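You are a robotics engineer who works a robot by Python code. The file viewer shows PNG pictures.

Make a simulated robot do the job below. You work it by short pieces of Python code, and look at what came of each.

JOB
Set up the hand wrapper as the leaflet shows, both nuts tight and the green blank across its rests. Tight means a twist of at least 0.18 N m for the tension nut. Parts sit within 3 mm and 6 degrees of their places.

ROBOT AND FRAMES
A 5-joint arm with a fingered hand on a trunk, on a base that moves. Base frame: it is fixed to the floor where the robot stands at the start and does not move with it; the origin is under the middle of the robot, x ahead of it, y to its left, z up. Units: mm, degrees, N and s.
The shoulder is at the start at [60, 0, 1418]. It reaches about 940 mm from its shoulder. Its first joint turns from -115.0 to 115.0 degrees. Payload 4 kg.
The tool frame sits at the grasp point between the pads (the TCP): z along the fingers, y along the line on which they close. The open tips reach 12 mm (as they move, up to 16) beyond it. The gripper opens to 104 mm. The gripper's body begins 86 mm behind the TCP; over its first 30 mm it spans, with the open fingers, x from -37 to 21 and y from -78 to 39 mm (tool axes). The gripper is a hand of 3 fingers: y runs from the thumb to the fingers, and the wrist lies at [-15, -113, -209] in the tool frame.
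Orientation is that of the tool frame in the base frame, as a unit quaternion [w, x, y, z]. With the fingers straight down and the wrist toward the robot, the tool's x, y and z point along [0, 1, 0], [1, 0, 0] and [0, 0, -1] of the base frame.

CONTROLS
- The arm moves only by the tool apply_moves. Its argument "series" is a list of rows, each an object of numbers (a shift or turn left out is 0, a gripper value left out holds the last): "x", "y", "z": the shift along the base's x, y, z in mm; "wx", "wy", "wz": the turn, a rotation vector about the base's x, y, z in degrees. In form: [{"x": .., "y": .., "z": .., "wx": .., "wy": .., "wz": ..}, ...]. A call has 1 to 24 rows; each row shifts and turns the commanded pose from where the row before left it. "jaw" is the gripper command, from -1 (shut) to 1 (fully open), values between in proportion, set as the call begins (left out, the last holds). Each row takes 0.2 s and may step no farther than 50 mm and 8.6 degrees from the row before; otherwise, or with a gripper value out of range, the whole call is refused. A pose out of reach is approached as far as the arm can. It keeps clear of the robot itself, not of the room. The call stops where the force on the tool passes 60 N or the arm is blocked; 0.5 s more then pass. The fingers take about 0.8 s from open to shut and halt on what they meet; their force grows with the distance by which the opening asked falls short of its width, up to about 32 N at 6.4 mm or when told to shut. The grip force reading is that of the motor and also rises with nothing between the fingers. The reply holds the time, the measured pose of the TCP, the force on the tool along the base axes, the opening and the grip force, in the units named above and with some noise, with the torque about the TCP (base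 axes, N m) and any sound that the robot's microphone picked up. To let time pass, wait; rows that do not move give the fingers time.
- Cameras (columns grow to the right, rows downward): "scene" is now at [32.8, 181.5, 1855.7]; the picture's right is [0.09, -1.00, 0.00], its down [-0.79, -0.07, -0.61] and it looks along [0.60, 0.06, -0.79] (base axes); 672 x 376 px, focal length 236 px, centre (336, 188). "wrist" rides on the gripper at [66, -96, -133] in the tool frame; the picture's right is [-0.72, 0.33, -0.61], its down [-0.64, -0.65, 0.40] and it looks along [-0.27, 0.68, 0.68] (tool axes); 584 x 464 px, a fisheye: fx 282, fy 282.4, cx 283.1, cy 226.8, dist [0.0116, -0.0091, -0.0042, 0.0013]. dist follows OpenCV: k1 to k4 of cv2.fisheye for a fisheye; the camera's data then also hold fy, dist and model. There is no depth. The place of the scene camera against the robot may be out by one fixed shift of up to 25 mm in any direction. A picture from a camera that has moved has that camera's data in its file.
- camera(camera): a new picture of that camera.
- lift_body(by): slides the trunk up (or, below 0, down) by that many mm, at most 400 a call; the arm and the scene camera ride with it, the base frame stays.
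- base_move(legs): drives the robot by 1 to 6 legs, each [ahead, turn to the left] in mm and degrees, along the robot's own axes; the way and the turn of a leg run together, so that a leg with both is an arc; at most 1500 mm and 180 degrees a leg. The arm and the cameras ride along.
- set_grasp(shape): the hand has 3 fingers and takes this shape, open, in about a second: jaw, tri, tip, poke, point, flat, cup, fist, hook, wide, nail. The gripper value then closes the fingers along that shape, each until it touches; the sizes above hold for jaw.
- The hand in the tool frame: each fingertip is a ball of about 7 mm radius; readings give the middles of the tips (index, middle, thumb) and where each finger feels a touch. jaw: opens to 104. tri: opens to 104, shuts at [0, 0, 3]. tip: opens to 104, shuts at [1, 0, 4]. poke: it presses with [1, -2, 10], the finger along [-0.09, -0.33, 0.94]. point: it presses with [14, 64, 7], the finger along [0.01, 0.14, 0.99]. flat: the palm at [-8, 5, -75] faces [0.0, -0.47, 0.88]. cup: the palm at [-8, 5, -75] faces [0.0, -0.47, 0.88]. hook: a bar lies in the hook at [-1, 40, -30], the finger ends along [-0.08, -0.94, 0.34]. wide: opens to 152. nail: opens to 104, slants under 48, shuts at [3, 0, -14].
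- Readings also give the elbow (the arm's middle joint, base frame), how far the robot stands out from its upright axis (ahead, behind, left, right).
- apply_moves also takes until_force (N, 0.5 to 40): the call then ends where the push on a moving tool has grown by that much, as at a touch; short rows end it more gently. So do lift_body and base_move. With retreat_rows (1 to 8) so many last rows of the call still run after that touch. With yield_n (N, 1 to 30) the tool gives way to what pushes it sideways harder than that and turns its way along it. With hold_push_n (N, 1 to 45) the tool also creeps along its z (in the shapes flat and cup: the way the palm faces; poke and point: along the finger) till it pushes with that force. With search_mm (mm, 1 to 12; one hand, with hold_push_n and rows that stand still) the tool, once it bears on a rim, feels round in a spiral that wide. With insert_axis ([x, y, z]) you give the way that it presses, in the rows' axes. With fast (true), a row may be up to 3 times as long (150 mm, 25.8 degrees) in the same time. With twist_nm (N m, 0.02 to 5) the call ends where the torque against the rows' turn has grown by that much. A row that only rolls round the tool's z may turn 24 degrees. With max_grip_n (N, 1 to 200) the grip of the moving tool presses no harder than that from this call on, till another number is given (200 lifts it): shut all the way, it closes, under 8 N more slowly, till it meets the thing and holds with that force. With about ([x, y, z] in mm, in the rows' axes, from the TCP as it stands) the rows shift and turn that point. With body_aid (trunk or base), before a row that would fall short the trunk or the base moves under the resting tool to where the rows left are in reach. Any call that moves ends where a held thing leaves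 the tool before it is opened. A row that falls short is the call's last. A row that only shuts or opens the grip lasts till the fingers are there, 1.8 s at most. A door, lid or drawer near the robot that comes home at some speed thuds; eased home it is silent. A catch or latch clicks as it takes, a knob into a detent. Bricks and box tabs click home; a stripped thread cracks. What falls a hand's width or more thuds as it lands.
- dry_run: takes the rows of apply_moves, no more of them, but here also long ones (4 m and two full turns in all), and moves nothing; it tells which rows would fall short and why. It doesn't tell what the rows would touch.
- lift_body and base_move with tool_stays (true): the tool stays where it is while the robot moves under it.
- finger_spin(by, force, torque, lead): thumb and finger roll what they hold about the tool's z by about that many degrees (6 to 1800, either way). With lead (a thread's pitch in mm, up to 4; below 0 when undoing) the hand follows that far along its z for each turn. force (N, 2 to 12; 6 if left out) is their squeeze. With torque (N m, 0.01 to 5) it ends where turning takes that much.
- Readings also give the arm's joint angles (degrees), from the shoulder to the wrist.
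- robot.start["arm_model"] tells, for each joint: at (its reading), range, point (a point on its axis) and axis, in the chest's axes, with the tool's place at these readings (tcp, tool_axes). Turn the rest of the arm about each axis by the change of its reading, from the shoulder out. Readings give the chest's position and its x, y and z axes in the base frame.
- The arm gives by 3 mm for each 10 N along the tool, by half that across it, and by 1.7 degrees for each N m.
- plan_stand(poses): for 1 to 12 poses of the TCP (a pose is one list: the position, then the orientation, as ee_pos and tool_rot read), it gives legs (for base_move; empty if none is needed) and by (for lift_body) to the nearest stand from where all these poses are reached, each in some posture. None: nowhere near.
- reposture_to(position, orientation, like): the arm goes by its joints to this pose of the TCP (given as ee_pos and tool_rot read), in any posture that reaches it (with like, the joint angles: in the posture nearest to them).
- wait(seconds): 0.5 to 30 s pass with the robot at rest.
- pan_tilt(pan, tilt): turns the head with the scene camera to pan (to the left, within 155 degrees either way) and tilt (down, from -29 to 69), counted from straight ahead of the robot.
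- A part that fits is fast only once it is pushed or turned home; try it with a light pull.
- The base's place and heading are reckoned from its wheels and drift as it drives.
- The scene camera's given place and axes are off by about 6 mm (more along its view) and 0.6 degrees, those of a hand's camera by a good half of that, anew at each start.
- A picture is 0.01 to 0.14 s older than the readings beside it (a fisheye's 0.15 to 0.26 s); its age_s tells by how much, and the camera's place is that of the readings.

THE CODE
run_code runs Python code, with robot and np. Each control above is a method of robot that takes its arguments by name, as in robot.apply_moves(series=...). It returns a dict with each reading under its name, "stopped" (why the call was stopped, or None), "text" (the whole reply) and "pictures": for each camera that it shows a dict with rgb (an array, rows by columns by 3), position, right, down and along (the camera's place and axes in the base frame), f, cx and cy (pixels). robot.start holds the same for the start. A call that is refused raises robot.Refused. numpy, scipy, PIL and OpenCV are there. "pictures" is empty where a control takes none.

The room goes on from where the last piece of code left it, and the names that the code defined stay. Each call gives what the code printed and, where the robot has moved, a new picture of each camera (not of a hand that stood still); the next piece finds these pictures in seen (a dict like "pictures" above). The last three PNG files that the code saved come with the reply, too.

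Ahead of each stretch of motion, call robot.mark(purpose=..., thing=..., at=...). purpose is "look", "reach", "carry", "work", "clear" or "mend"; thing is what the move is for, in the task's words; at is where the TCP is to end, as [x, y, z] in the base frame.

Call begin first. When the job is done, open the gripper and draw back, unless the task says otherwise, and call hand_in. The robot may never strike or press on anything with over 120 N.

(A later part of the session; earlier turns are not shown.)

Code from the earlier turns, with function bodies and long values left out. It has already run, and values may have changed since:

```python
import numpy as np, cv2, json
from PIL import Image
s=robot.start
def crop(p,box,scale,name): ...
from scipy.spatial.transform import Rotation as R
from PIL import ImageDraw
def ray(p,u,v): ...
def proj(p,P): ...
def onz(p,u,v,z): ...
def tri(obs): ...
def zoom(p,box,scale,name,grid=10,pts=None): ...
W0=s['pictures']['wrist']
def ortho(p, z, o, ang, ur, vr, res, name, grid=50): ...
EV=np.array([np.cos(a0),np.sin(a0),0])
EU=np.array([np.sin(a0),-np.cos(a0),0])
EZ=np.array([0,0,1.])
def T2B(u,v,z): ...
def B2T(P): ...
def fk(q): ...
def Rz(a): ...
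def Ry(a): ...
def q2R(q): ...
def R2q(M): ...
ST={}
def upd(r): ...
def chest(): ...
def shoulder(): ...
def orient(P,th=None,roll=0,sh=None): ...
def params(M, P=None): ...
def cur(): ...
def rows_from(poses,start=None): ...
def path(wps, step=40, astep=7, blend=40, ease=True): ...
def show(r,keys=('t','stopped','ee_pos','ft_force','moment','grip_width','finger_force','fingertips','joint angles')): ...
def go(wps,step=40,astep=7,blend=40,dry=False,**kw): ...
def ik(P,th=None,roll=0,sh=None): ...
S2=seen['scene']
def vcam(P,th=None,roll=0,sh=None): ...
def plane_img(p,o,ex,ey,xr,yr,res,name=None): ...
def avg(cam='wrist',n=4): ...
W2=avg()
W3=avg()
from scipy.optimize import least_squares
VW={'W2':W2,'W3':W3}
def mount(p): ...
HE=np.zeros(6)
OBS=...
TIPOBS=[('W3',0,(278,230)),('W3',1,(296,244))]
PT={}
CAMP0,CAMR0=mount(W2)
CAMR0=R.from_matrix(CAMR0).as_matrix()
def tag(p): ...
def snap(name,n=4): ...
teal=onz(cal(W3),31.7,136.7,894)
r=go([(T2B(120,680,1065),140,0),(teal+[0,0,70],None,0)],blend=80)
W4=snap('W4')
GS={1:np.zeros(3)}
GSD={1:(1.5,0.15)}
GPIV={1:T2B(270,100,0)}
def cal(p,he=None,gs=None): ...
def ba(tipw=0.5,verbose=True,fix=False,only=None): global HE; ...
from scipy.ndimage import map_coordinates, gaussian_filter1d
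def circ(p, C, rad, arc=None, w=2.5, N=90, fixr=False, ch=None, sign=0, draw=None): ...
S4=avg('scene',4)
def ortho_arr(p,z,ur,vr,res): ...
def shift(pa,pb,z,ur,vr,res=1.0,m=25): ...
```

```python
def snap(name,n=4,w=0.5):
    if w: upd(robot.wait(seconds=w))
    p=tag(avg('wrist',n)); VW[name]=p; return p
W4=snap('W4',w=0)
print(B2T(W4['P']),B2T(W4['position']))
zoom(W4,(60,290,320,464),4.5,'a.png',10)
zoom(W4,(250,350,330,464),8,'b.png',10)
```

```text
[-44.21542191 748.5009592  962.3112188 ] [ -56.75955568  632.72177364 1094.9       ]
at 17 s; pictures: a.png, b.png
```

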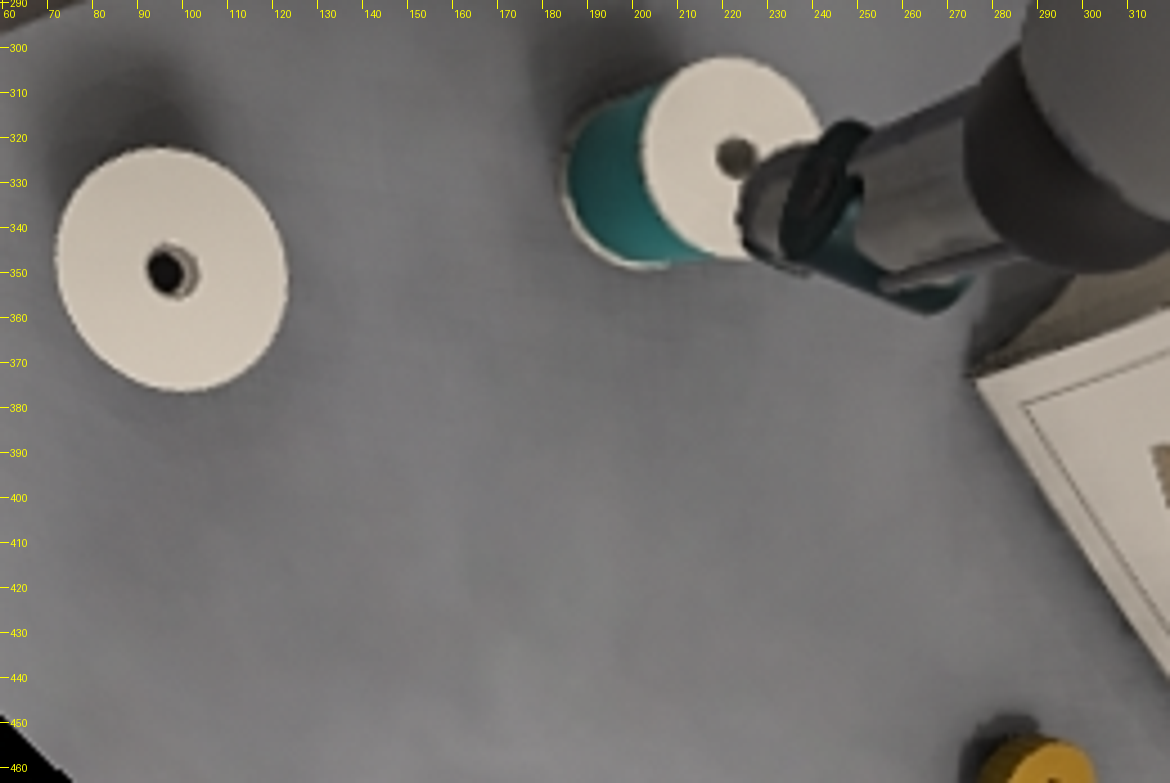

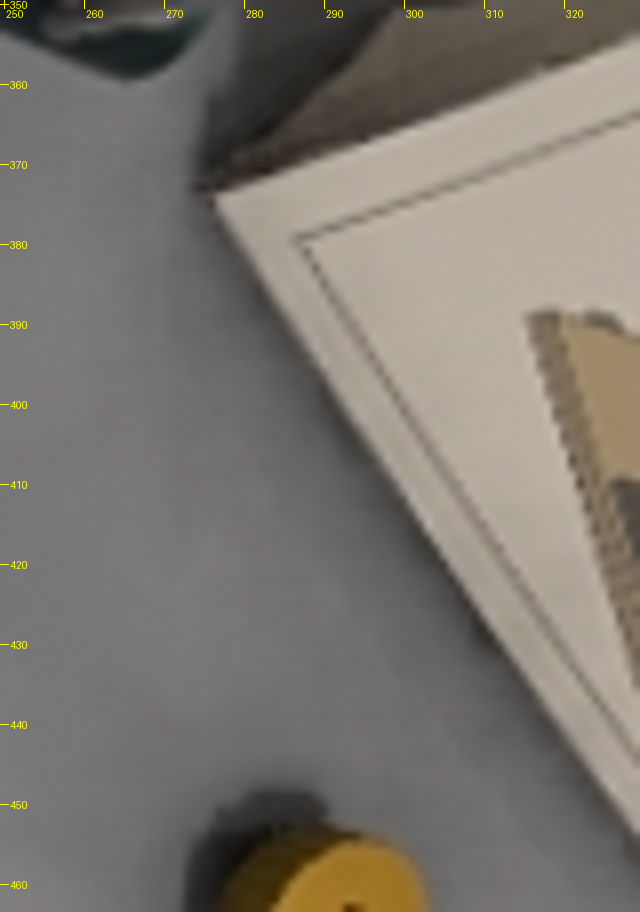

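```python
for i in range(3):
    p=robot.camera(camera='wrist')['pictures']['wrist']; print(p['position'],p['along'],p['age_s'])
r=upd(robot.wait(seconds=0.5)); P,M=cur(); p=robot.camera(camera='wrist')['pictures']['wrist']
print(P,ST['tool_rot'],M.T@(p['position']-P),p['position'],p['along'])
print('start',q2R(s['tool_rot']).T@(W0['position']-np.array(s['ee_pos'])))
VSD={'W3':(5,0.8)}; VP={}
def cal(p,he=None,gs=None,vp=None):
    he=HE if he is None else he; gs=GS if gs is None else gs
    M=p['M']; pos=np.array(p['position'])+M@he[:3]
    A2=M@R.from_rotvec(np.radians(he[3:6])).as_matrix()@CAMR0
    vp=p.get('vp') if vp is None else vp
    if vp is not None:
        pos=pos+vp[:3]; A2=R.from_rotvec(np.radians(vp[3:])).as_matrix()@A2
    g=p.get('g',0)
    if g:
        Q=Rz(gs[g][2]); pos=GPIV[g]+Q@(pos-GPIV[g])+[gs[g][0],gs[g][1],0]; A2=Q@A2
    q=dict(p); q['position']=pos; q['right'],q['down'],q['along']=A2.T
    return q
CONS=[]  # extra constraints: functions of the point dict
def ba(tipw=0.5,verbose=True,fix=False,only=None):
    global HE
    names=[k for k in OBS if len(OBS[k])>1]; G=sorted(GS); V=[v for v in VW if any(v in OBS[k] for k in names)]
    ng=6+3*len(G); nv=ng+6*len(V)
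    X0=[tri([(cal(VW[v]),*uv) for v,uv in OBS[k].items()])[0] for k in names]
    byv={v:([i for i,k in enumerate(names) if v in OBS[k]],np.array([OBS[k][v] for k in names if v in OBS[k]],float)) for v in V}
    def res(x):
        he=HE if fix else x[:6]; gs={g:x[6+3*i:9+3*i] for i,g in enumerate(G)}; o=[]; X=x[nv:].reshape(-1,3)
        for j,v in enumerate(V):
            vp=x[ng+6*j:ng+6*j+6]; c=cal(VW[v],he,gs,vp); o.append(((proj(c,X[byv[v][0]])-byv[v][1])/0.35).ravel())
            sd=VSD.get(v,(0.3,0.04)); o.append(vp/np.repeat(sd,3))
        for v,i,uv in TIPOBS: o.append((proj(cal(dict(VW[v],g=0,vp=None),he),VW[v]['P']+VW[v]['M']@VW[v]['tips'][i])-uv)*tipw)
        for g in G: o.append(gs[g]/[GSD[g][0],GSD[g][0],GSD[g][1]])
        D=dict(zip(names,X))
        for c in CONS: o.append(np.atleast_1d(c(D)))
        return np.r_[np.concatenate(o),x[:3]/4,x[3:6]/0.4]
    x0=np.r_[HE,np.ravel([GS[g] for g in G]),np.ravel([VW[v].get('vp',np.zeros(6)) for v in V]),np.ravel(X0)]
    so=least_squares(res,x0,loss='soft_l1',f_scale=2,max_nfev=25)
    if not fix: HE=so.x[:6]
    for i,g in enumerate(G): GS[g]=so.x[6+3*i:9+3*i]
    for j,v in enumerate(V): VW[v]['vp']=so.x[ng+6*j:ng+6*j+6]
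    sd=np.sqrt(np.diag(np.linalg.inv(so.jac.T@so.jac)))
    print('HE',HE.round(2),'sd',sd[:6].round(2),'rms',np.sqrt(np.mean(so.fun**2)).round(2),{g:GS[g].round(2) for g in G})
    for i,k in enumerate(names):
        PT[k]=so.x[nv+3*i:nv+3+3*i]
        if verbose and (only is None or k in only): print(k,B2T(PT[k]).round(1),'sdz',sd[nv+3*i+2].round(1),{v:(proj(cal(VW[v]),PT[k])-uv).round(1).tolist() for v,uv in OBS[k].items()})
    if verbose: print('tips',[(proj(cal(dict(VW[v],g=0,vp=None)),VW[v]['P']+VW[v]['M']@VW[v]['tips'][i])-uv).round(1).tolist() for v,i,uv in TIPOBS])
OBS['teal']['W4']=(223,324.4); OBS['leafBL']['W4']=(275.7,373.7); OBS['nut1']['W4']=(293.2,466)
TIPOBS=[('W4',0,(278,230)),('W4',1,(296,244))]
CONS.append(lambda D:(D['teal'][2]-D['orange'][2])/0.5)
GSD[1]=(0.8,0.1); HE=np.zeros(6); GS[1]=np.zeros(3)
ba(); print(W3['vp'])
```

```text
[ 490.   404.3 1094.9] [ 0.5515  0.4861 -0.6779] 0.198
[ 490.   404.3 1094.9] [ 0.5515  0.4861 -0.6779] 0.198
[ 490.   404.3 1094.9] [ 0.5515  0.4861 -0.6779] 0.198
[591.2 459.4 962.2] [0.0, 0.234, 0.972, 0.001] [  65.32358362  -94.64049879 -132.55374537] [ 489.9  404.6 1094.6] [ 0.5513  0.4861 -0.678 ]
start [  66.10842503  -96.23898563 -132.70672095]
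HE [-6.26  0.3  -3.35  0.01  0.24  0.12] sd [1.81 2.97 3.07 0.3  0.18 0.22] rms 0.34 {1: array([ 0.01, -0.03, -0.  ])}
sLoBL [253.4 608.8 902.4] sdz 5.4 {'W2': [-0.2, 0.1], 'W3': [0.2, -0.1]}
sLoBR [295.3 608.2 903. ] sdz 5.5 {'W2': [-0.1, 0.1], 'W3': [0.1, -0.1]}
sLoFR [295.6 541.3 902.8] sdz 5.7 {'W2': [-0.1, 0.1], 'W3': [0.1, -0.1]}
sLoFL [253.4 541.4 903.4] sdz 5.6 {'W2': [0.1, -0.1], 'W3': [-0.1, 0.0]}
sLiBL [265.3 595.1 904.1] sdz 5.5 {'W2': [0.1, -0.0], 'W3': [-0.1, 0.0]}
sLiBR [284.1 595.2 902.7] sdz 5.5 {'W2': [-0.1, 0.1], 'W3': [0.1, -0.0]}
sLiFR [283.4 554.5 901.9] sdz 5.6 {'W2': [0.1, -0.0], 'W3': [-0.1, 0.0]}
sLiFL [265.7 554.6 903. ] sdz 5.6 {'W2': [0.3, -0.2], 'W3': [-0.3, 0.1]}
boardBL [225.9 614.6 880.1] sdz 5.5 {'W2': [-0.0, 0.0], 'W3': [0.0, -0.0]}
orange [535.9 782.8 908.8] sdz 5.2 {'W2': [0.1, -0.0], 'W3': [-0.1, 0.0]}
red2 [556.9 866.7 871.2] sdz 5.7 {'W2': [-0.1, 0.1], 'W3': [0.1, -0.1]}
nut1 [132.2 726.7 876. ] sdz 4.8 {'W2': [0.0, -0.2], 'W3': [-0.0, 0.1], 'W4': [-0.0, -0.0]}
rackFL [165.7 686.2 867.7] sdz 5.4 {'W2': [-0.1, 0.1], 'W3': [0.1, -0.0]}
rackFR [579.5 683.1 872.4] sdz 5.7 {'W2': [0.0, -0.0], 'W3': [-0.0, 0.0]}
teal [-27.8 731.7 908.7] sdz 5.2 {'W3': [-0.0, -0.0], 'W4': [-0.0, 0.0]}
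leafBL [ 46.2 773.5 868.3] sdz 5.1 {'W3': [-0.0, 0.0], 'W4': [0.0, -0.0]}
tips [[1.1, -0.2], [-0.0, 0.6]]
[ 0.08848244 -4.90470158  2.4041531  -0.54845519  0.28289854 -0.18956648]
at 18 s; pictures: scene, wrist
```

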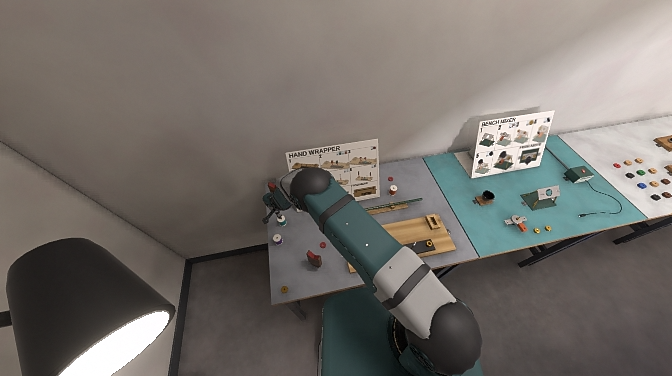

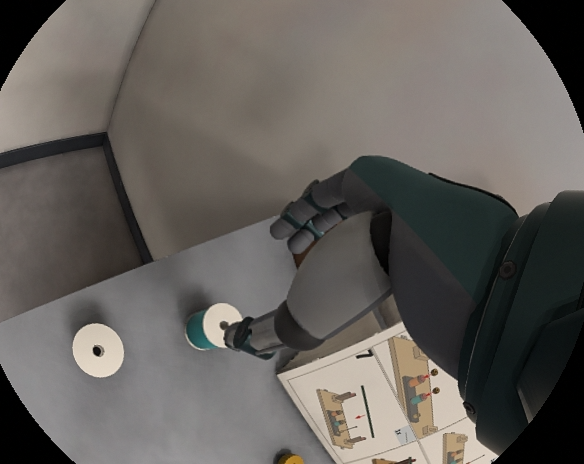

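```python
teal=PT['teal'].copy()
r=go([([teal[0],teal[1],916],None,0)],step=25)
W5=snap('W5')
zoom(W5,(60,190,340,400),4,'a.png',10,pts=[])
print(proj(cal(W5),teal))
```

```text
{'t': 19.0, 'stopped': None, 'ee_pos': [588.2, 436.0, 916.1], 'ft_force': [0.9, 0.3, -0.2], 'moment': [0.03, -0.02, -0.03], 'grip_width': 68.1, 'finger_force': 0.1, 'fingertips': [[6.4, 40.7, 4.4], [-10.8, 40.8, 4.5], [0.3, -40.9, 2.5]], 'joint angles': [-40.7, 81.6, 0.0, 73.2, 0.0, -11.9, -0.1]}
   ["joints allow a turn about the tool's z of: [0.0, 0.0]"]
[260.99827023 279.57814075]
at 19 s; pictures: scene, wrist, a.png
```

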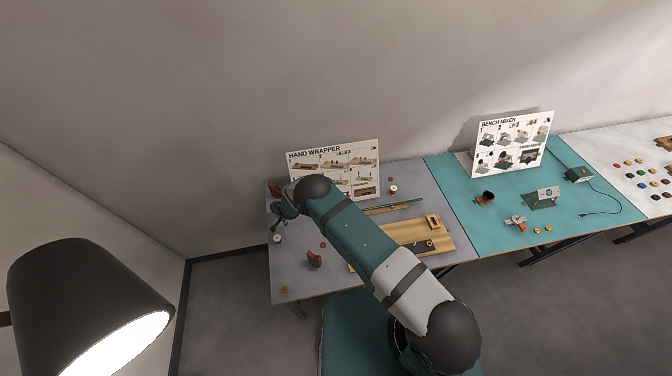

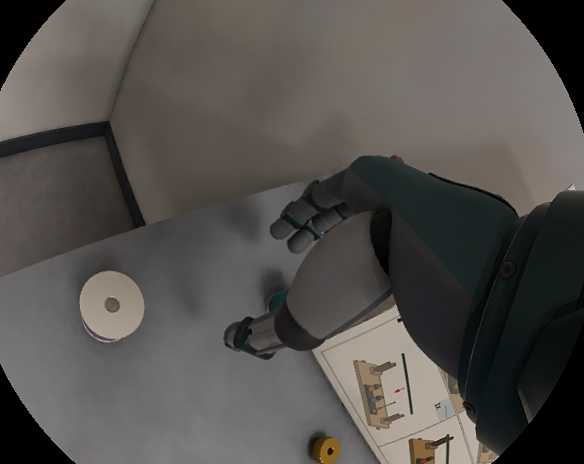

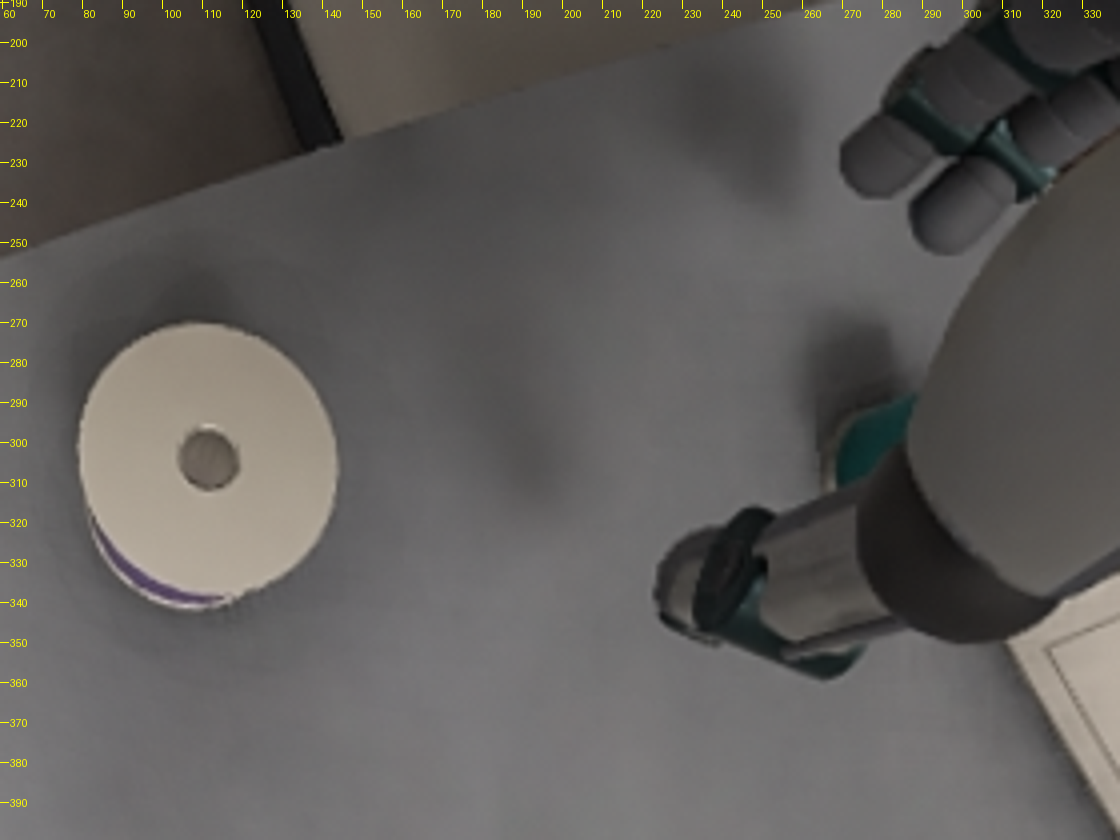

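```python
S5=avg('scene',3)
zoom(W5,(230,250,380,464),5,'a.png',10)
a=Image.fromarray(S4['rgb']).crop((255,175,325,255)).resize((560,640),Image.BICUBIC); b=Image.fromarray(S5['rgb']).crop((255,175,325,255)).resize((560,640),Image.BICUBIC)
c=Image.new('RGB',(1120,640)); c.paste(a,(0,0)); c.paste(b,(560,0)); c.save('b.png')
print(B2T(W5['P']),B2T(W5['position']))
for k,a,b in [('purple',(97.5,349.5),(111.6,304)),('nut1',(293.2,466),(331,451))]:
    X,e=tri([(cal(W4),*a),(cal(W5),*b)]); print(k,B2T(X).round(1),e)
print(B2T(onz(cal(W5),285,305,866)),B2T(onz(cal(W4),203,329,866)))
for k in ('teal','nut1','leafBL'): print(k,proj(cal(W5),PT[k]))
```

```text
[-27.18019832 732.45317964 916.20280911] [ -40.78888278  616.57502142 1048.6       ]
purple [-53.  643.  904.4] [[-0.4, -0.2], [0.5, 0.2]]
nut1 [133.1 727.1 875.2] [[0.0, 0.1], [-0.1, -0.1]]
[  3.89204942 774.28401907 866.        ] [-28.20168563 733.73700595 866.        ]
teal [260.99827023 279.57814075]
nut1 [331.00984378 450.64999826]
leafBL [309.61606426 345.61246497]
at 19 s; pictures: a.png, b.png
```

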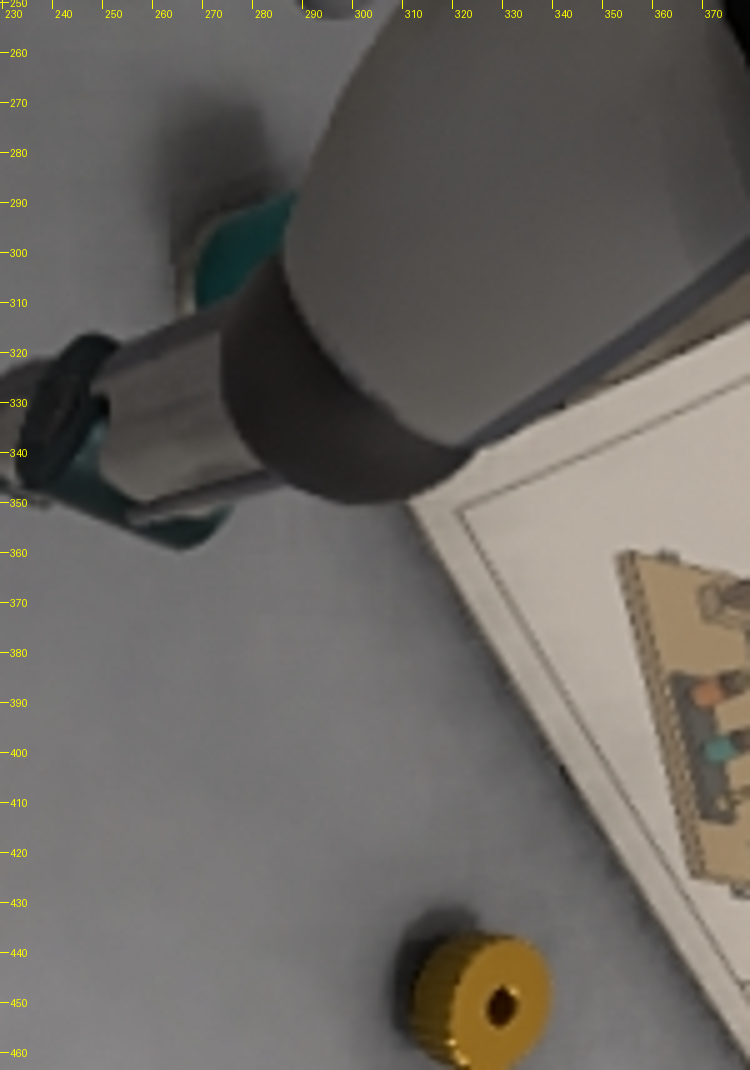

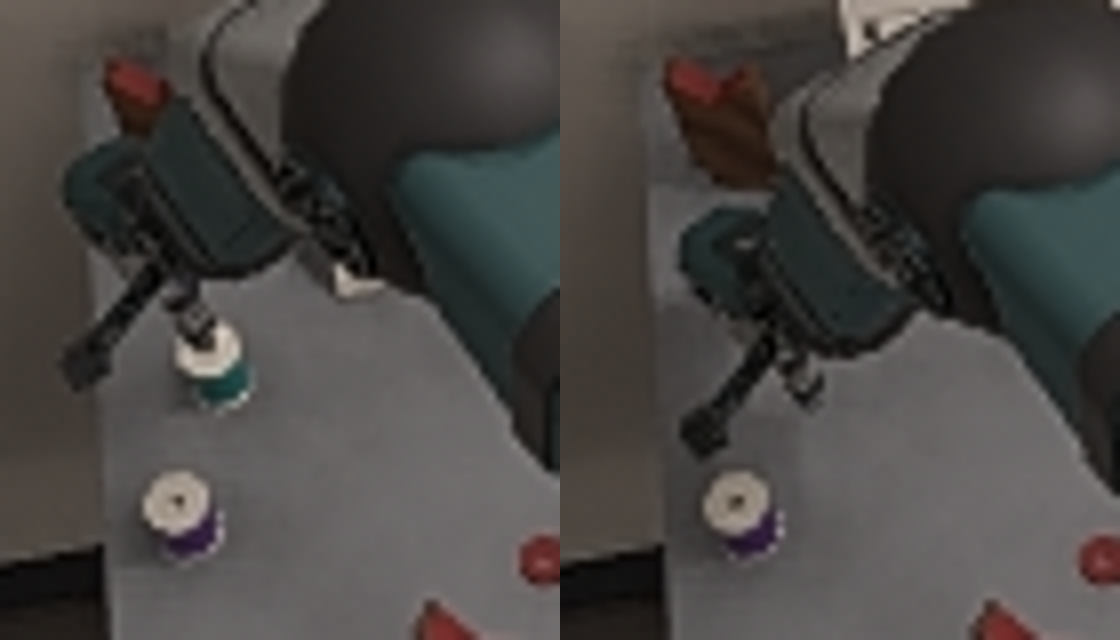

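```python
OBS['purple']={'W4':(97.5,349.5),'W5':(111.6,304)}; OBS['nut1']['W5']=(330.2,450.6)
CONS.append(lambda D:(D['teal'][2]-D['purple'][2])/0.3)
ba(only=['purple','nut1','teal','leafBL','orange'])
for v in ('W4','W5'):
    C,rad,q=circ(cal(VW[v]),PT['purple'],17); print(v,B2T(C).round(1),rad,q,proj(cal(VW[v]),C))
ZT=PT['teal'][2]
c4=cal(W4)
for z in (862,864,866,868):
    print(z,[round(float(np.linalg.norm((onz(c4,*uv,z)-PT['teal'])[:2])),1) for uv in [(183.8,331),(188,342),(200,349)]])
print([B2T(onz(cal(W5),*uv,865)).round(1) for uv in [(264.3,310),(266,300),(272,292.5)]])
```

```text
HE [-6.73  1.99 -2.35  0.13  0.23  0.19] sd [1.73 2.51 2.82 0.25 0.17 0.2 ] rms 0.34 {1: array([ 0.02, -0.12, -0.01])}
orange [538.5 785.1 905.1] sdz 4.1 {'W2': [0.1, -0.0], 'W3': [-0.1, -0.0]}
nut1 [133.  728.3 873.6] sdz 4.1 {'W2': [0.0, -0.1], 'W3': [-0.0, 0.1], 'W4': [-0.1, -0.2], 'W5': [0.1, 0.1]}
teal [-27.7 734.2 905.1] sdz 4.1 {'W3': [-0.0, 0.0], 'W4': [0.0, -0.0]}
leafBL [ 46.9 775.6 865.2] sdz 4.2 {'W3': [0.0, -0.0], 'W4': [-0.0, 0.0]}
purple [-53.1 644.2 905. ] sdz 4.1 {'W4': [-0.1, 0.1], 'W5': [0.1, -0.0]}
tips [[0.9, -0.3], [-0.1, 0.6]]
W4 [-53.1 644.5 905. ] 17.00725986026025 (90, 0.09) [ 97.6328002  349.41499647]
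W5 [-53.2 644.3 905. ] 16.997973736808717 (87, 0.11) [111.70303538 303.78331823]
862 [16.6, 16.8, 16.7]
864 [17.3, 17.5, 17.0]
866 [18.0, 18.1, 17.2]
868 [18.7, 18.8, 17.5]
[array([ -2.9, 754.1, 865. ]), array([ -8.9, 760.6, 865. ]), array([-11.3, 770. , 865. ])]
at 19 s; pictures: none, as the robot has not moved
```

```python
OBS['teal0']=OBS.pop('teal'); CONS[:]=[lambda D:(D['teal0'][2]-D['orange'][2])/0.5,lambda D:(D['teal0'][2]-D['purple'][2])/0.3]
tp=T2B(5.7,769,918)
robot.mark(purpose='reach',thing='teal spool',at=T2B(5.7,769,890).tolist())
r=go([(T2B(-15,755,926),None,0),(tp,None,0)],step=25,blend=20)
W6=snap('W6')
zoom(W6,(200,200,340,370),6,'a.png',10)
C,rad,q=circ(cal(W6),T2B(5.7,769,905),17,fixr=True,w=4); print(B2T(C).round(1),rad,q,proj(cal(W6),C))
```

```text
{'t': 20.6, 'stopped': None, 'ee_pos': [637.9, 430.7, 917.9], 'ft_force': [-0.6, -0.5, -0.5], 'moment': [-0.01, -0.02, 0.0], 'grip_width': 68.1, 'finger_force': 0.2, 'fingertips': [[6.4, 40.7, 4.4], [-10.8, 40.8, 4.5], [0.3, -40.9, 2.5]], 'joint angles': [-36.6, 83.4, 0.0, 67.7, 0.0, -7.7, 0.1]}
   ["joints allow a turn about the tool's z of: [0.0, 0.0]"]
[  6.8 772.6 905. ] 17 (60, 0.16) [260.89007595 282.70314832]
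at 21 s; pictures: scene, wrist, a.png
```

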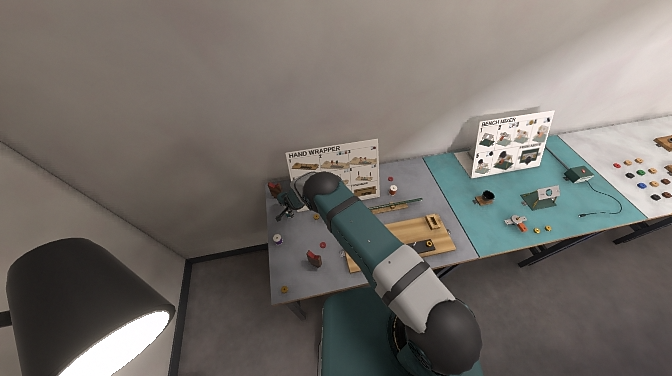

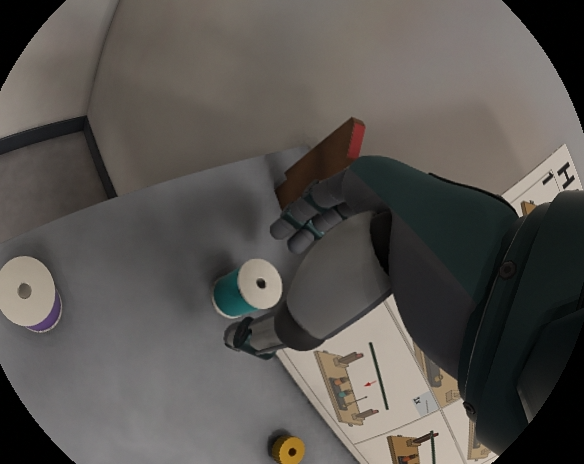

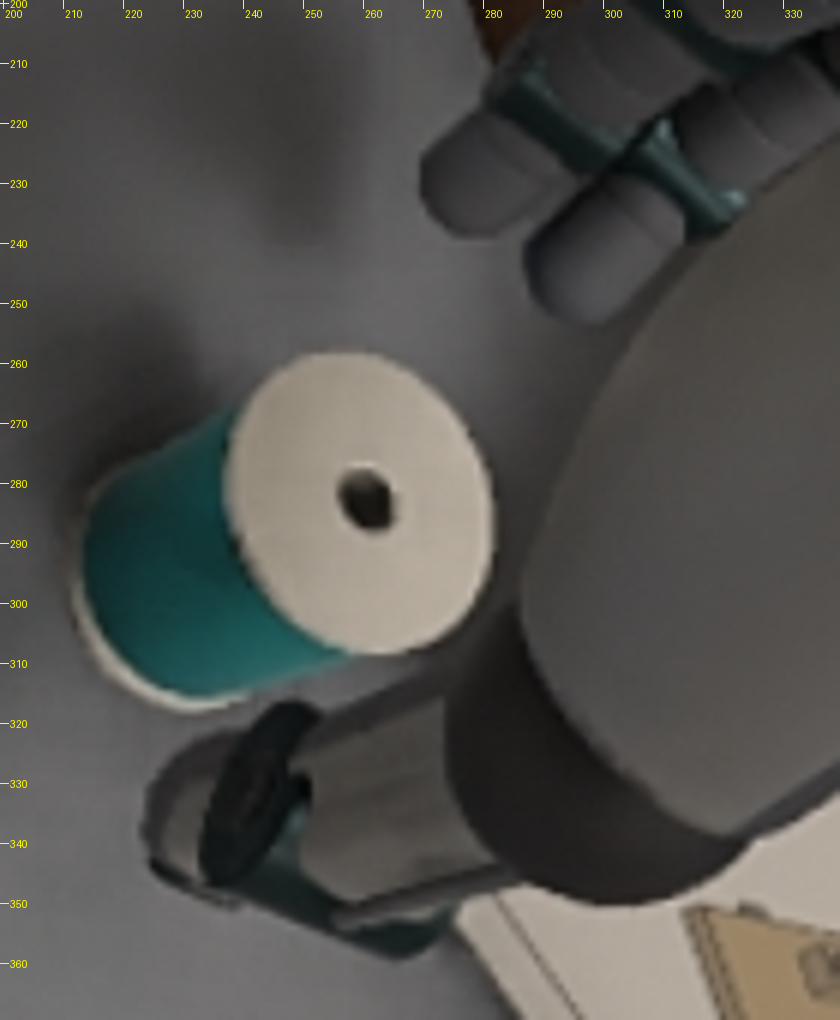

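```python
tealC=C.copy()
def tcp_for(C,off,th=None,roll=0):
    # TCP such that the point C lies at off in the tool frame
    P=np.array(C,float)
    for _ in range(4): M,_a=orient(P,th,roll); P=np.array(C)-M@np.array(off,float)
    return P
def still(n=1,**kw):
    r=upd(robot.apply_moves(series=[{}]*n,**kw)); show(r); return r
P=tcp_for(tealC,[-1.5,0,-10])
r=go([(P,None,0)],step=20)
r=still(1,jaw=-1,max_grip_n=10)
W7=snap('W7')
print(ST['fingertips'],ST['grip_width'],B2T(W7['P']),B2T(cur()[0]))
zoom(W7,(200,200,340,370),6,'a.png',10,pts=[tealC])
```

```text
{'t': 22.0, 'stopped': None, 'ee_pos': [639.1, 428.7, 895.9], 'ft_force': [-0.4, -0.1, -1.5], 'moment': [0.02, 0.03, -0.02], 'grip_width': 68.1, 'finger_force': 0.0, 'fingertips': [[6.4, 40.7, 4.4], [-10.8, 40.8, 4.5], [0.3, -40.9, 2.5]], 'joint angles': [-36.4, 87.1, 0.0, 64.2, 0.0, -8.6, 0.0]}
   ["joints allow a turn about the tool's z of: [0.0, 0.0]"]
{'t': 24.3, 'stopped': None, 'ee_pos': [639.0, 428.9, 895.5], 'ft_force': [-0.3, -0.3, 0.0], 'moment': [0.02, 0.0, 0.0], 'grip_width': 25.7, 'finger_force': 10.0, 'fingertips': [[5.8, 16.5, 4.0], [-12.0, 19.1, 3.2], [0.2, -24.6, 3.7]], 'joint angles': [-36.5, 87.2, 0.0, 64.1, 0.0, -8.6, 0.0]}
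   ['mean force: [-0.01, 0.22, -0.07]', 'touch: [[4.0, 12.8, 3.7], [-9.1, 14.2, 3.7], [-1.2, -18.0, 3.2]]', "joints allow a turn about the tool's z of: [0.0, 0.0]"]
[[5.8, 16.5, 4.0], [-11.4, 18.9, 3.1], [0.2, -24.6, 3.7]] 25.3 [  5.9754899  771.11071957 895.73151623] [  7.04022443 769.61836987 895.5       ]
at 25 s; pictures: scene, wrist, a.png
```

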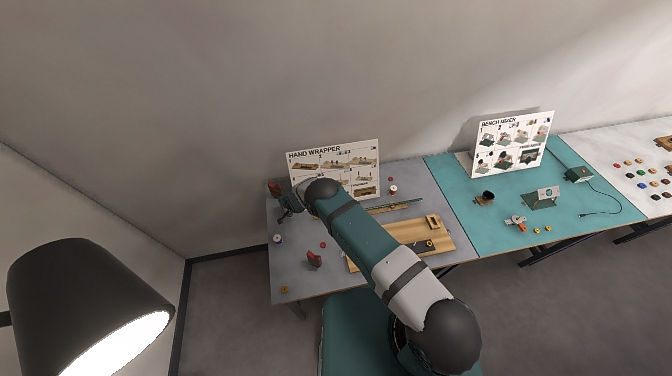

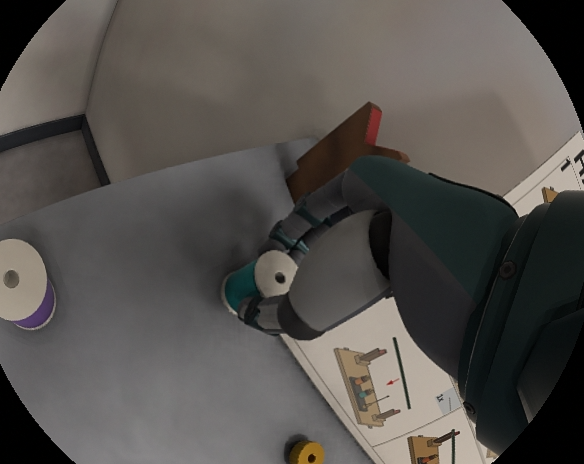

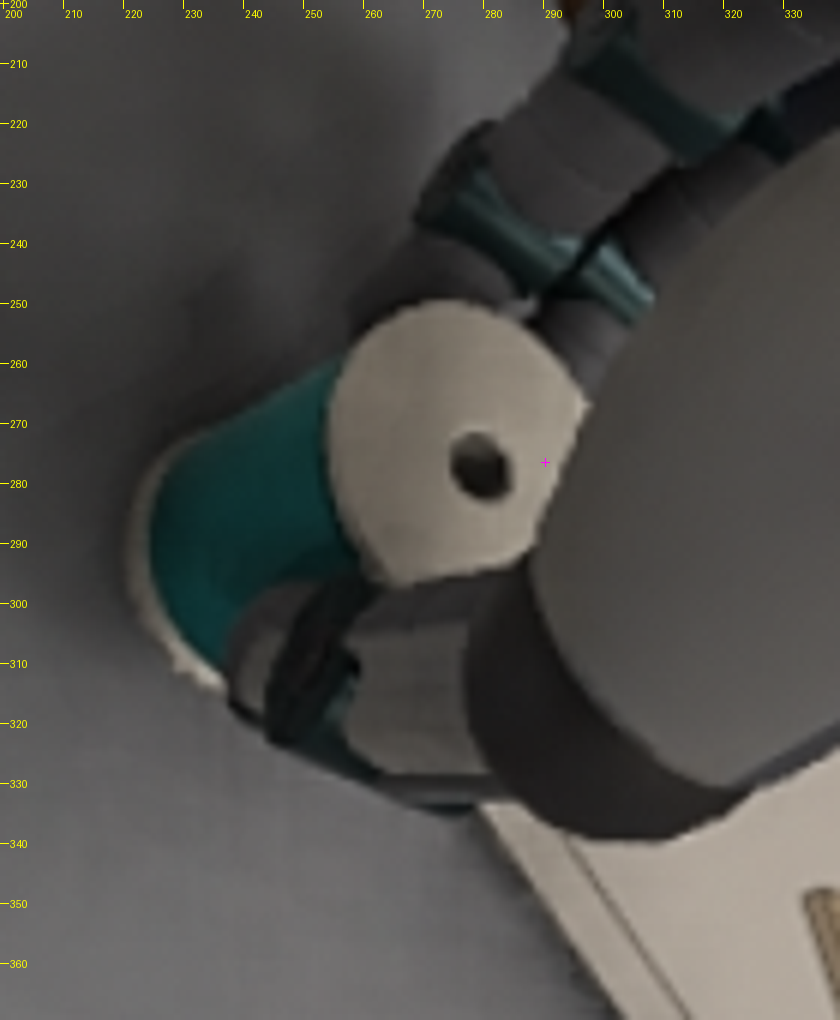

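```python
c7=cal(W7)
def intool(p,X): return p['M'].T@(np.asarray(X)-p['P'])
h=onz(c7,279.6,277.1,905); print('hole',B2T(h).round(1),intool(W7,h).round(1),'before',intool(W7,tealC).round(1))
Ct,rad,q=circ(c7,h,17,arc=(60,230),w=2); print('top',B2T(Ct).round(1),rad,q,intool(W7,Ct).round(1))
def ring(C,rad,n=24,ax=None):
    ax=EZ if ax is None else np.asarray(ax)/np.linalg.norm(ax); e1=np.cross(ax,EV); e1/=np.linalg.norm(e1); e2=np.cross(ax,e1)
    return [np.array(C)+rad*(np.cos(a)*e1+np.sin(a)*e2) for a in np.linspace(0,2*np.pi,n,endpoint=False)]
zoom(c7,(200,220,320,340),8,'a.png',10,pts=ring(h,17)+ring(h-[0,0,42],17))
zoom(cal(W6),(200,220,320,340),8,'b.png',10,pts=ring(tealC,17)+ring(tealC-[0,0,42],17))
zoom(W7,(0,220,340,464),3.5,'c.png',10)
print(proj(c7,PT['purple']),proj(c7,PT['nut1']),proj(cal(W6),PT['purple']),proj(cal(W6),PT['nut1']))
```

```text
hole [  8.7 770.7 905. ] [-2.3 -1.4 -9.3] before [-1.4  1.1 -9.3]
top [  9.2 770.5 905. ] 17.842517386107403 (75, 0.17) [-2.7 -1.8 -9.3]
[ 10.82618758 279.18498684] [312.11959054 458.04406027] [ 23.21738753 290.80644471] [292.1510597  452.19000301]
at 25 s; pictures: a.png, b.png, c.png
```

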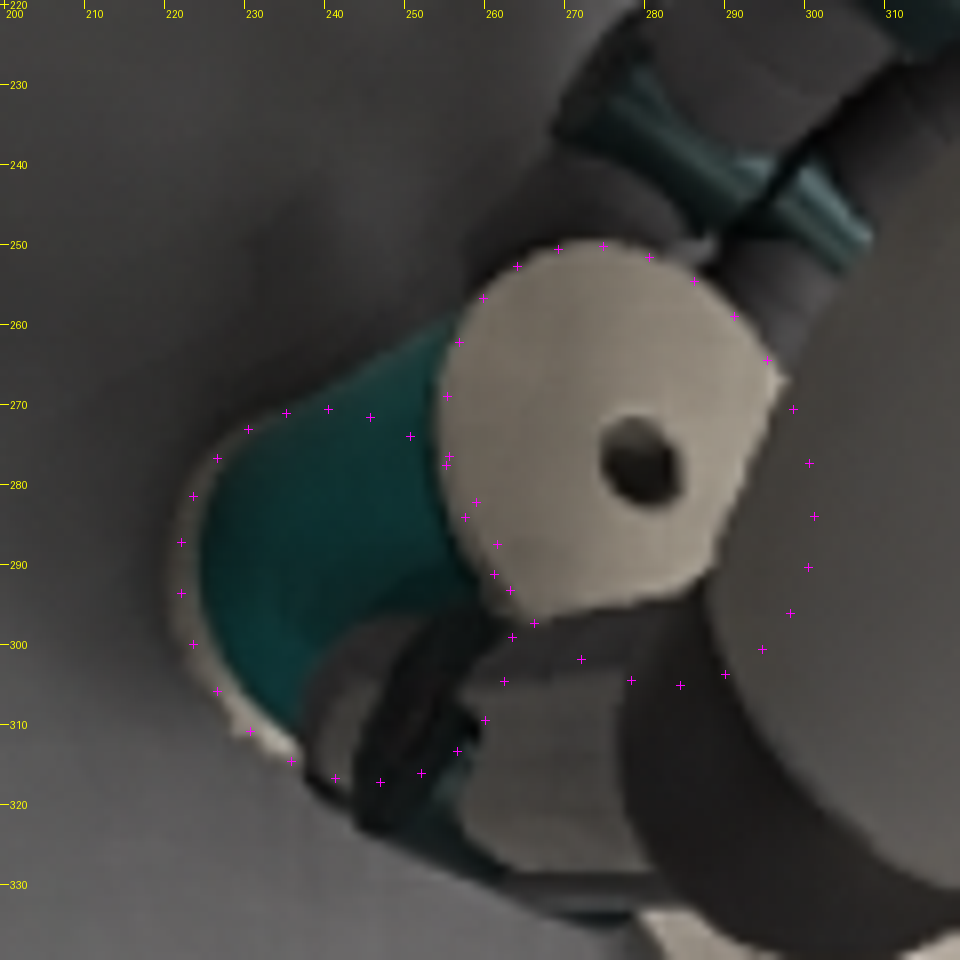

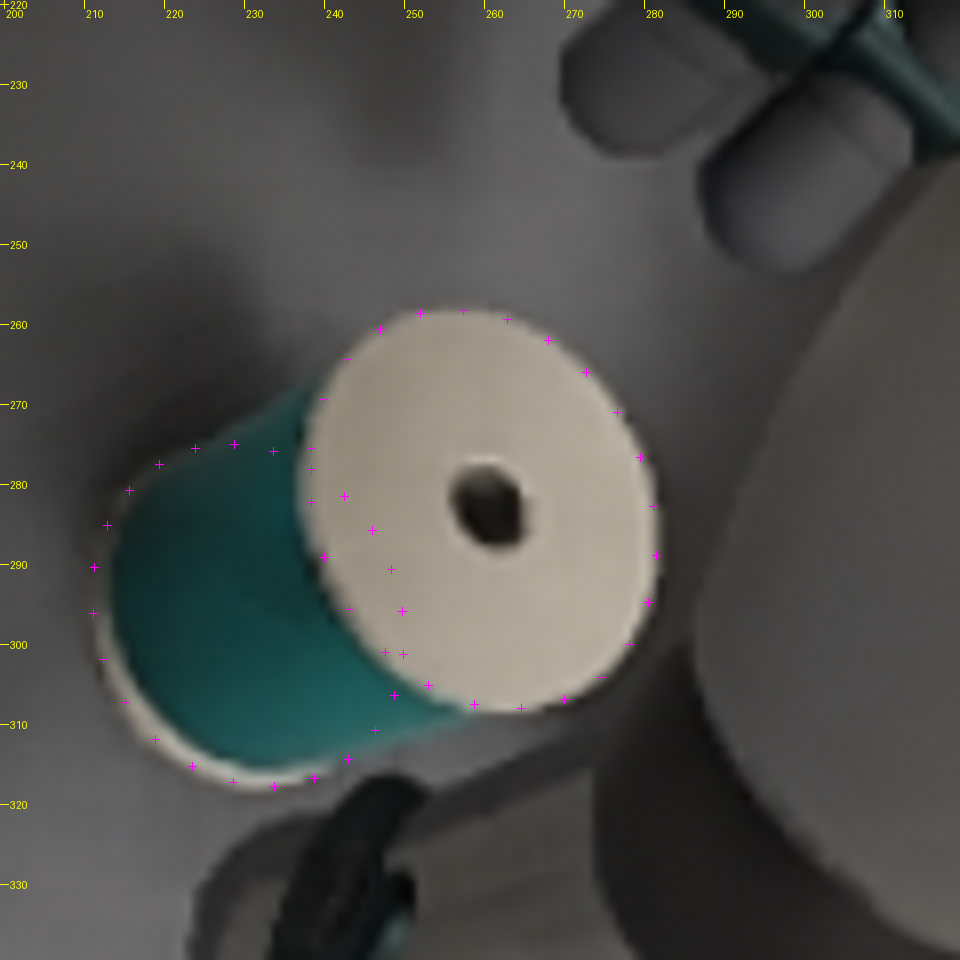

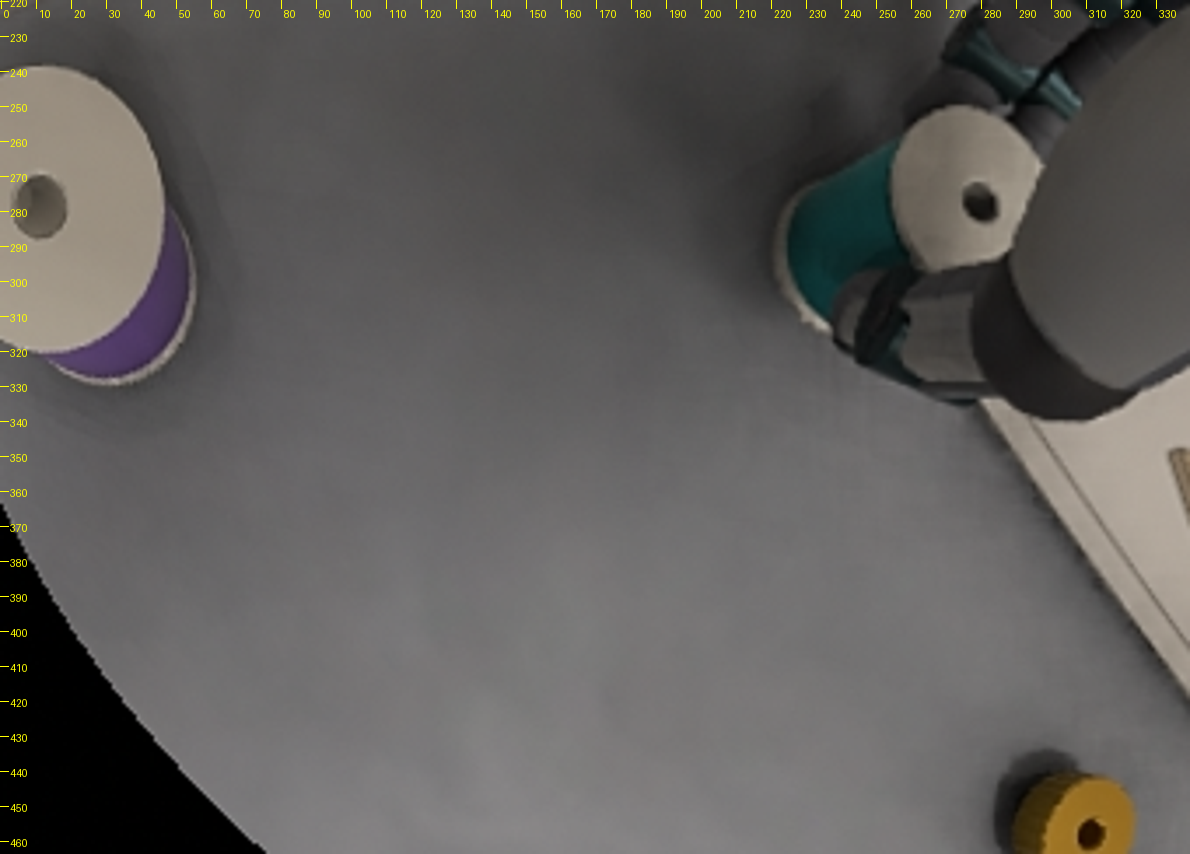

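```python
OBS['purple']['W7']=(11.2,278.6); OBS['nut1']['W7']=(311.7,457.7)
hold_top=np.array([-2.3,-1.4,-9.3]); 
sp1=onz(cal(W2),160,318,957); sp2=onz(cal(W2),239.6,325.5,957); print(B2T(sp1),B2T(sp2))
P=tcp_for([sp2[0],sp2[1],957+42+35],hold_top); print(B2T(P),ik(P))
robot.mark(purpose='carry',thing='teal spool',at=[sp2[0],sp2[1],922])
P0=cur()[0]
r=go([(P0+[0,0,50],None,0),(T2B(50,660,1020),None,0),(T2B(300,560,1035),None,0),(P,None,0)],blend=70)
W8=snap('W8')
zoom(cal(W8),(80,220,320,400),5,'a.png',10,pts=[sp1,sp2])
```

```text
[422.23990166 475.89792044 957.        ] [506.16864675 475.75485978 957.        ]
[ 505.2300269   478.27785609 1024.69981278] [ -3.9  53.6 137.7 -48.2   0. ]
{'t': 28.8, 'stopped': None, 'ee_pos': [679.2, -144.9, 1024.2], 'ft_force': [-0.1, 0.3, -0.8], 'moment': [0.01, 0.01, 0.04], 'grip_width': 25.2, 'finger_force': 9.7, 'fingertips': [[5.8, 16.5, 4.0], [-11.4, 18.9, 3.1], [0.3, -22.5, 2.8]], 'joint angles': [25.1, 53.8, 0.0, 137.7, 0.0, -48.5, 0.6]}
   ['touch: [[3.8, 12.6, 3.5], [-9.8, 14.4, 4.0], [-0.9, -17.8, 2.6]]', "joints allow a turn about the tool's z of: [0.0, 0.0]"]
at 29 s; pictures: scene, wrist, a.png
```

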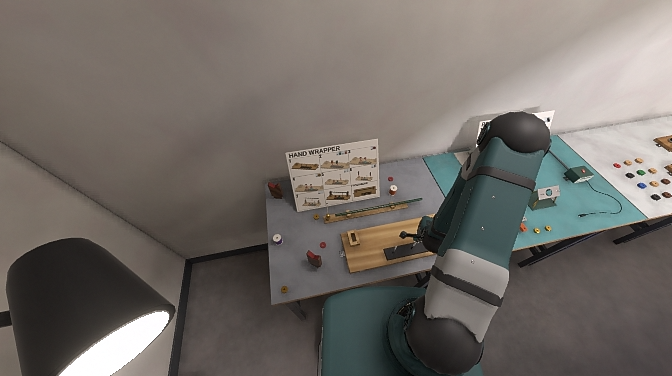

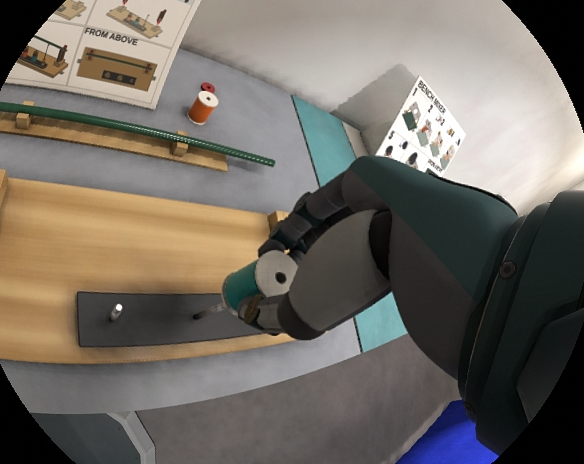

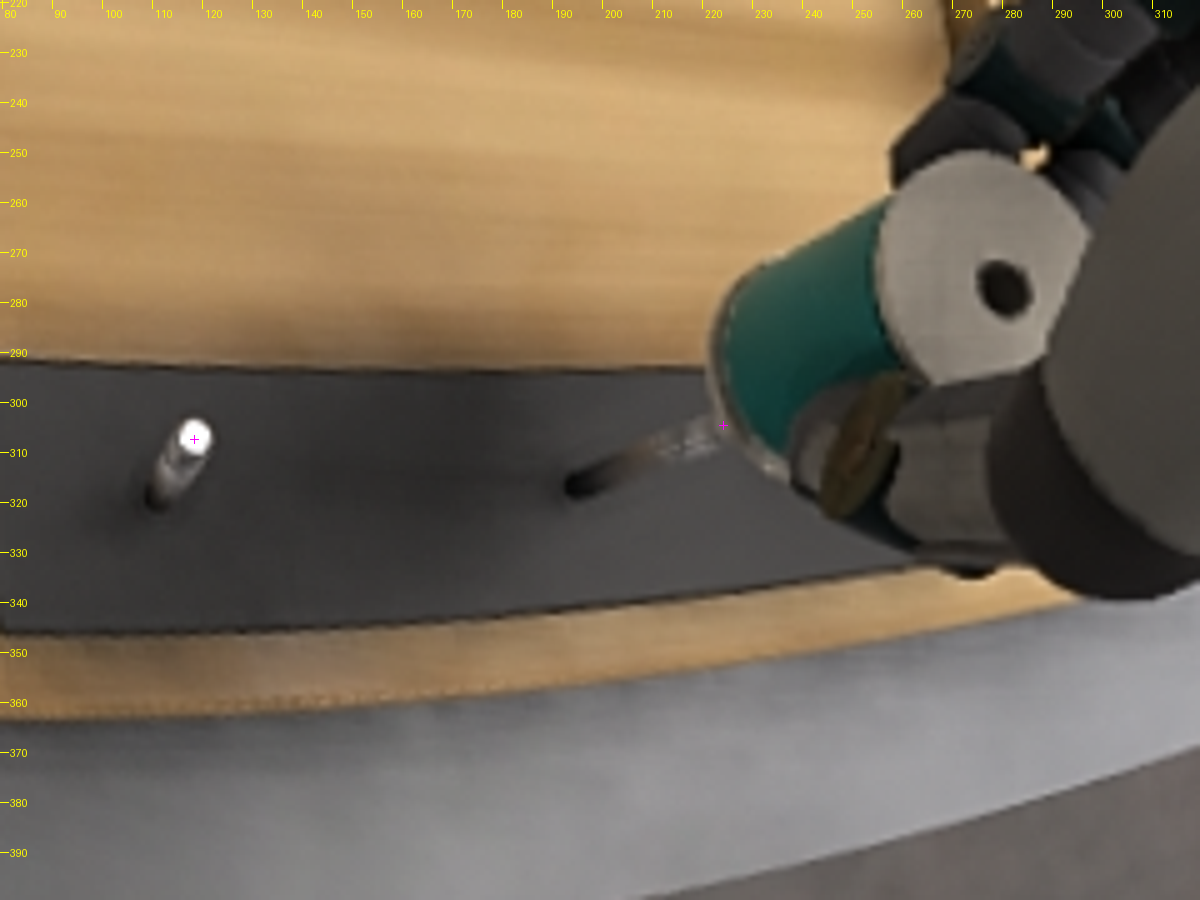

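```python
def multi(items,name,scale=12,half=14):
    # items: (view,u,v,label) ; small enlarged tiles with the given pixel marked
    n=len(items); cols=min(n,4); rows_=(n+cols-1)//cols; S=2*half*scale
    out=Image.new('RGB',(cols*(S+4),rows_*(S+4)))
    for i,(p,u,v,lab) in enumerate(items):
        u0,v0=int(round(u))-half,int(round(v))-half
        im=Image.fromarray(np.asarray(p['rgb']).astype(np.uint8)).crop((u0,v0,u0+2*half,v0+2*half)).resize((S,S),Image.BICUBIC); d=ImageDraw.Draw(im)
        X,Y=(u-u0+.5)*scale,(v-v0+.5)*scale
        d.line([X-5,Y,X+5,Y],fill=(255,0,255)); d.line([X,Y-5,X,Y+5],fill=(255,0,255)); d.text((3,3),'%s %.1f %.1f'%(lab,u,v),fill=(0,255,0))
        out.paste(im,((i%cols)*(S+4),(i//cols)*(S+4)))
    out.save(name)
c8=cal(W8)
multi([(W8,118.5,306.8,'8 sp1t'),(W8,110.7,319.3,'8 sp1b'),(W8,194.7,316.8,'8 sp2b'),(W8,78.5,292,'8 plBL'),(W2,160,318,'2 sp1t'),(W2,145.7,325.7,'2 sp1b'),(W2,213.3,332.5,'2 sp2b'),(W2,239.6,325.5,'2 sp2t'),
 (W8,79,346,'8 plFL'),(W2,120,300.3,'2 plBL'),(W2,116,344.3,'2 plFL'),(W8,*proj(c8,PT['rackFR']),'8 rackFR')],'a.png',10)
multi([(W8,*proj(c8,PT['orange']),'orange'),(W8,*proj(c8,PT['red2']),'red2'),(W6,23.2,290.8,'6 purple'),(W6,292.2,452.2,'6 nut1')],'b.png',10)
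```

```text
at 29 s; pictures: a.png, b.png
```

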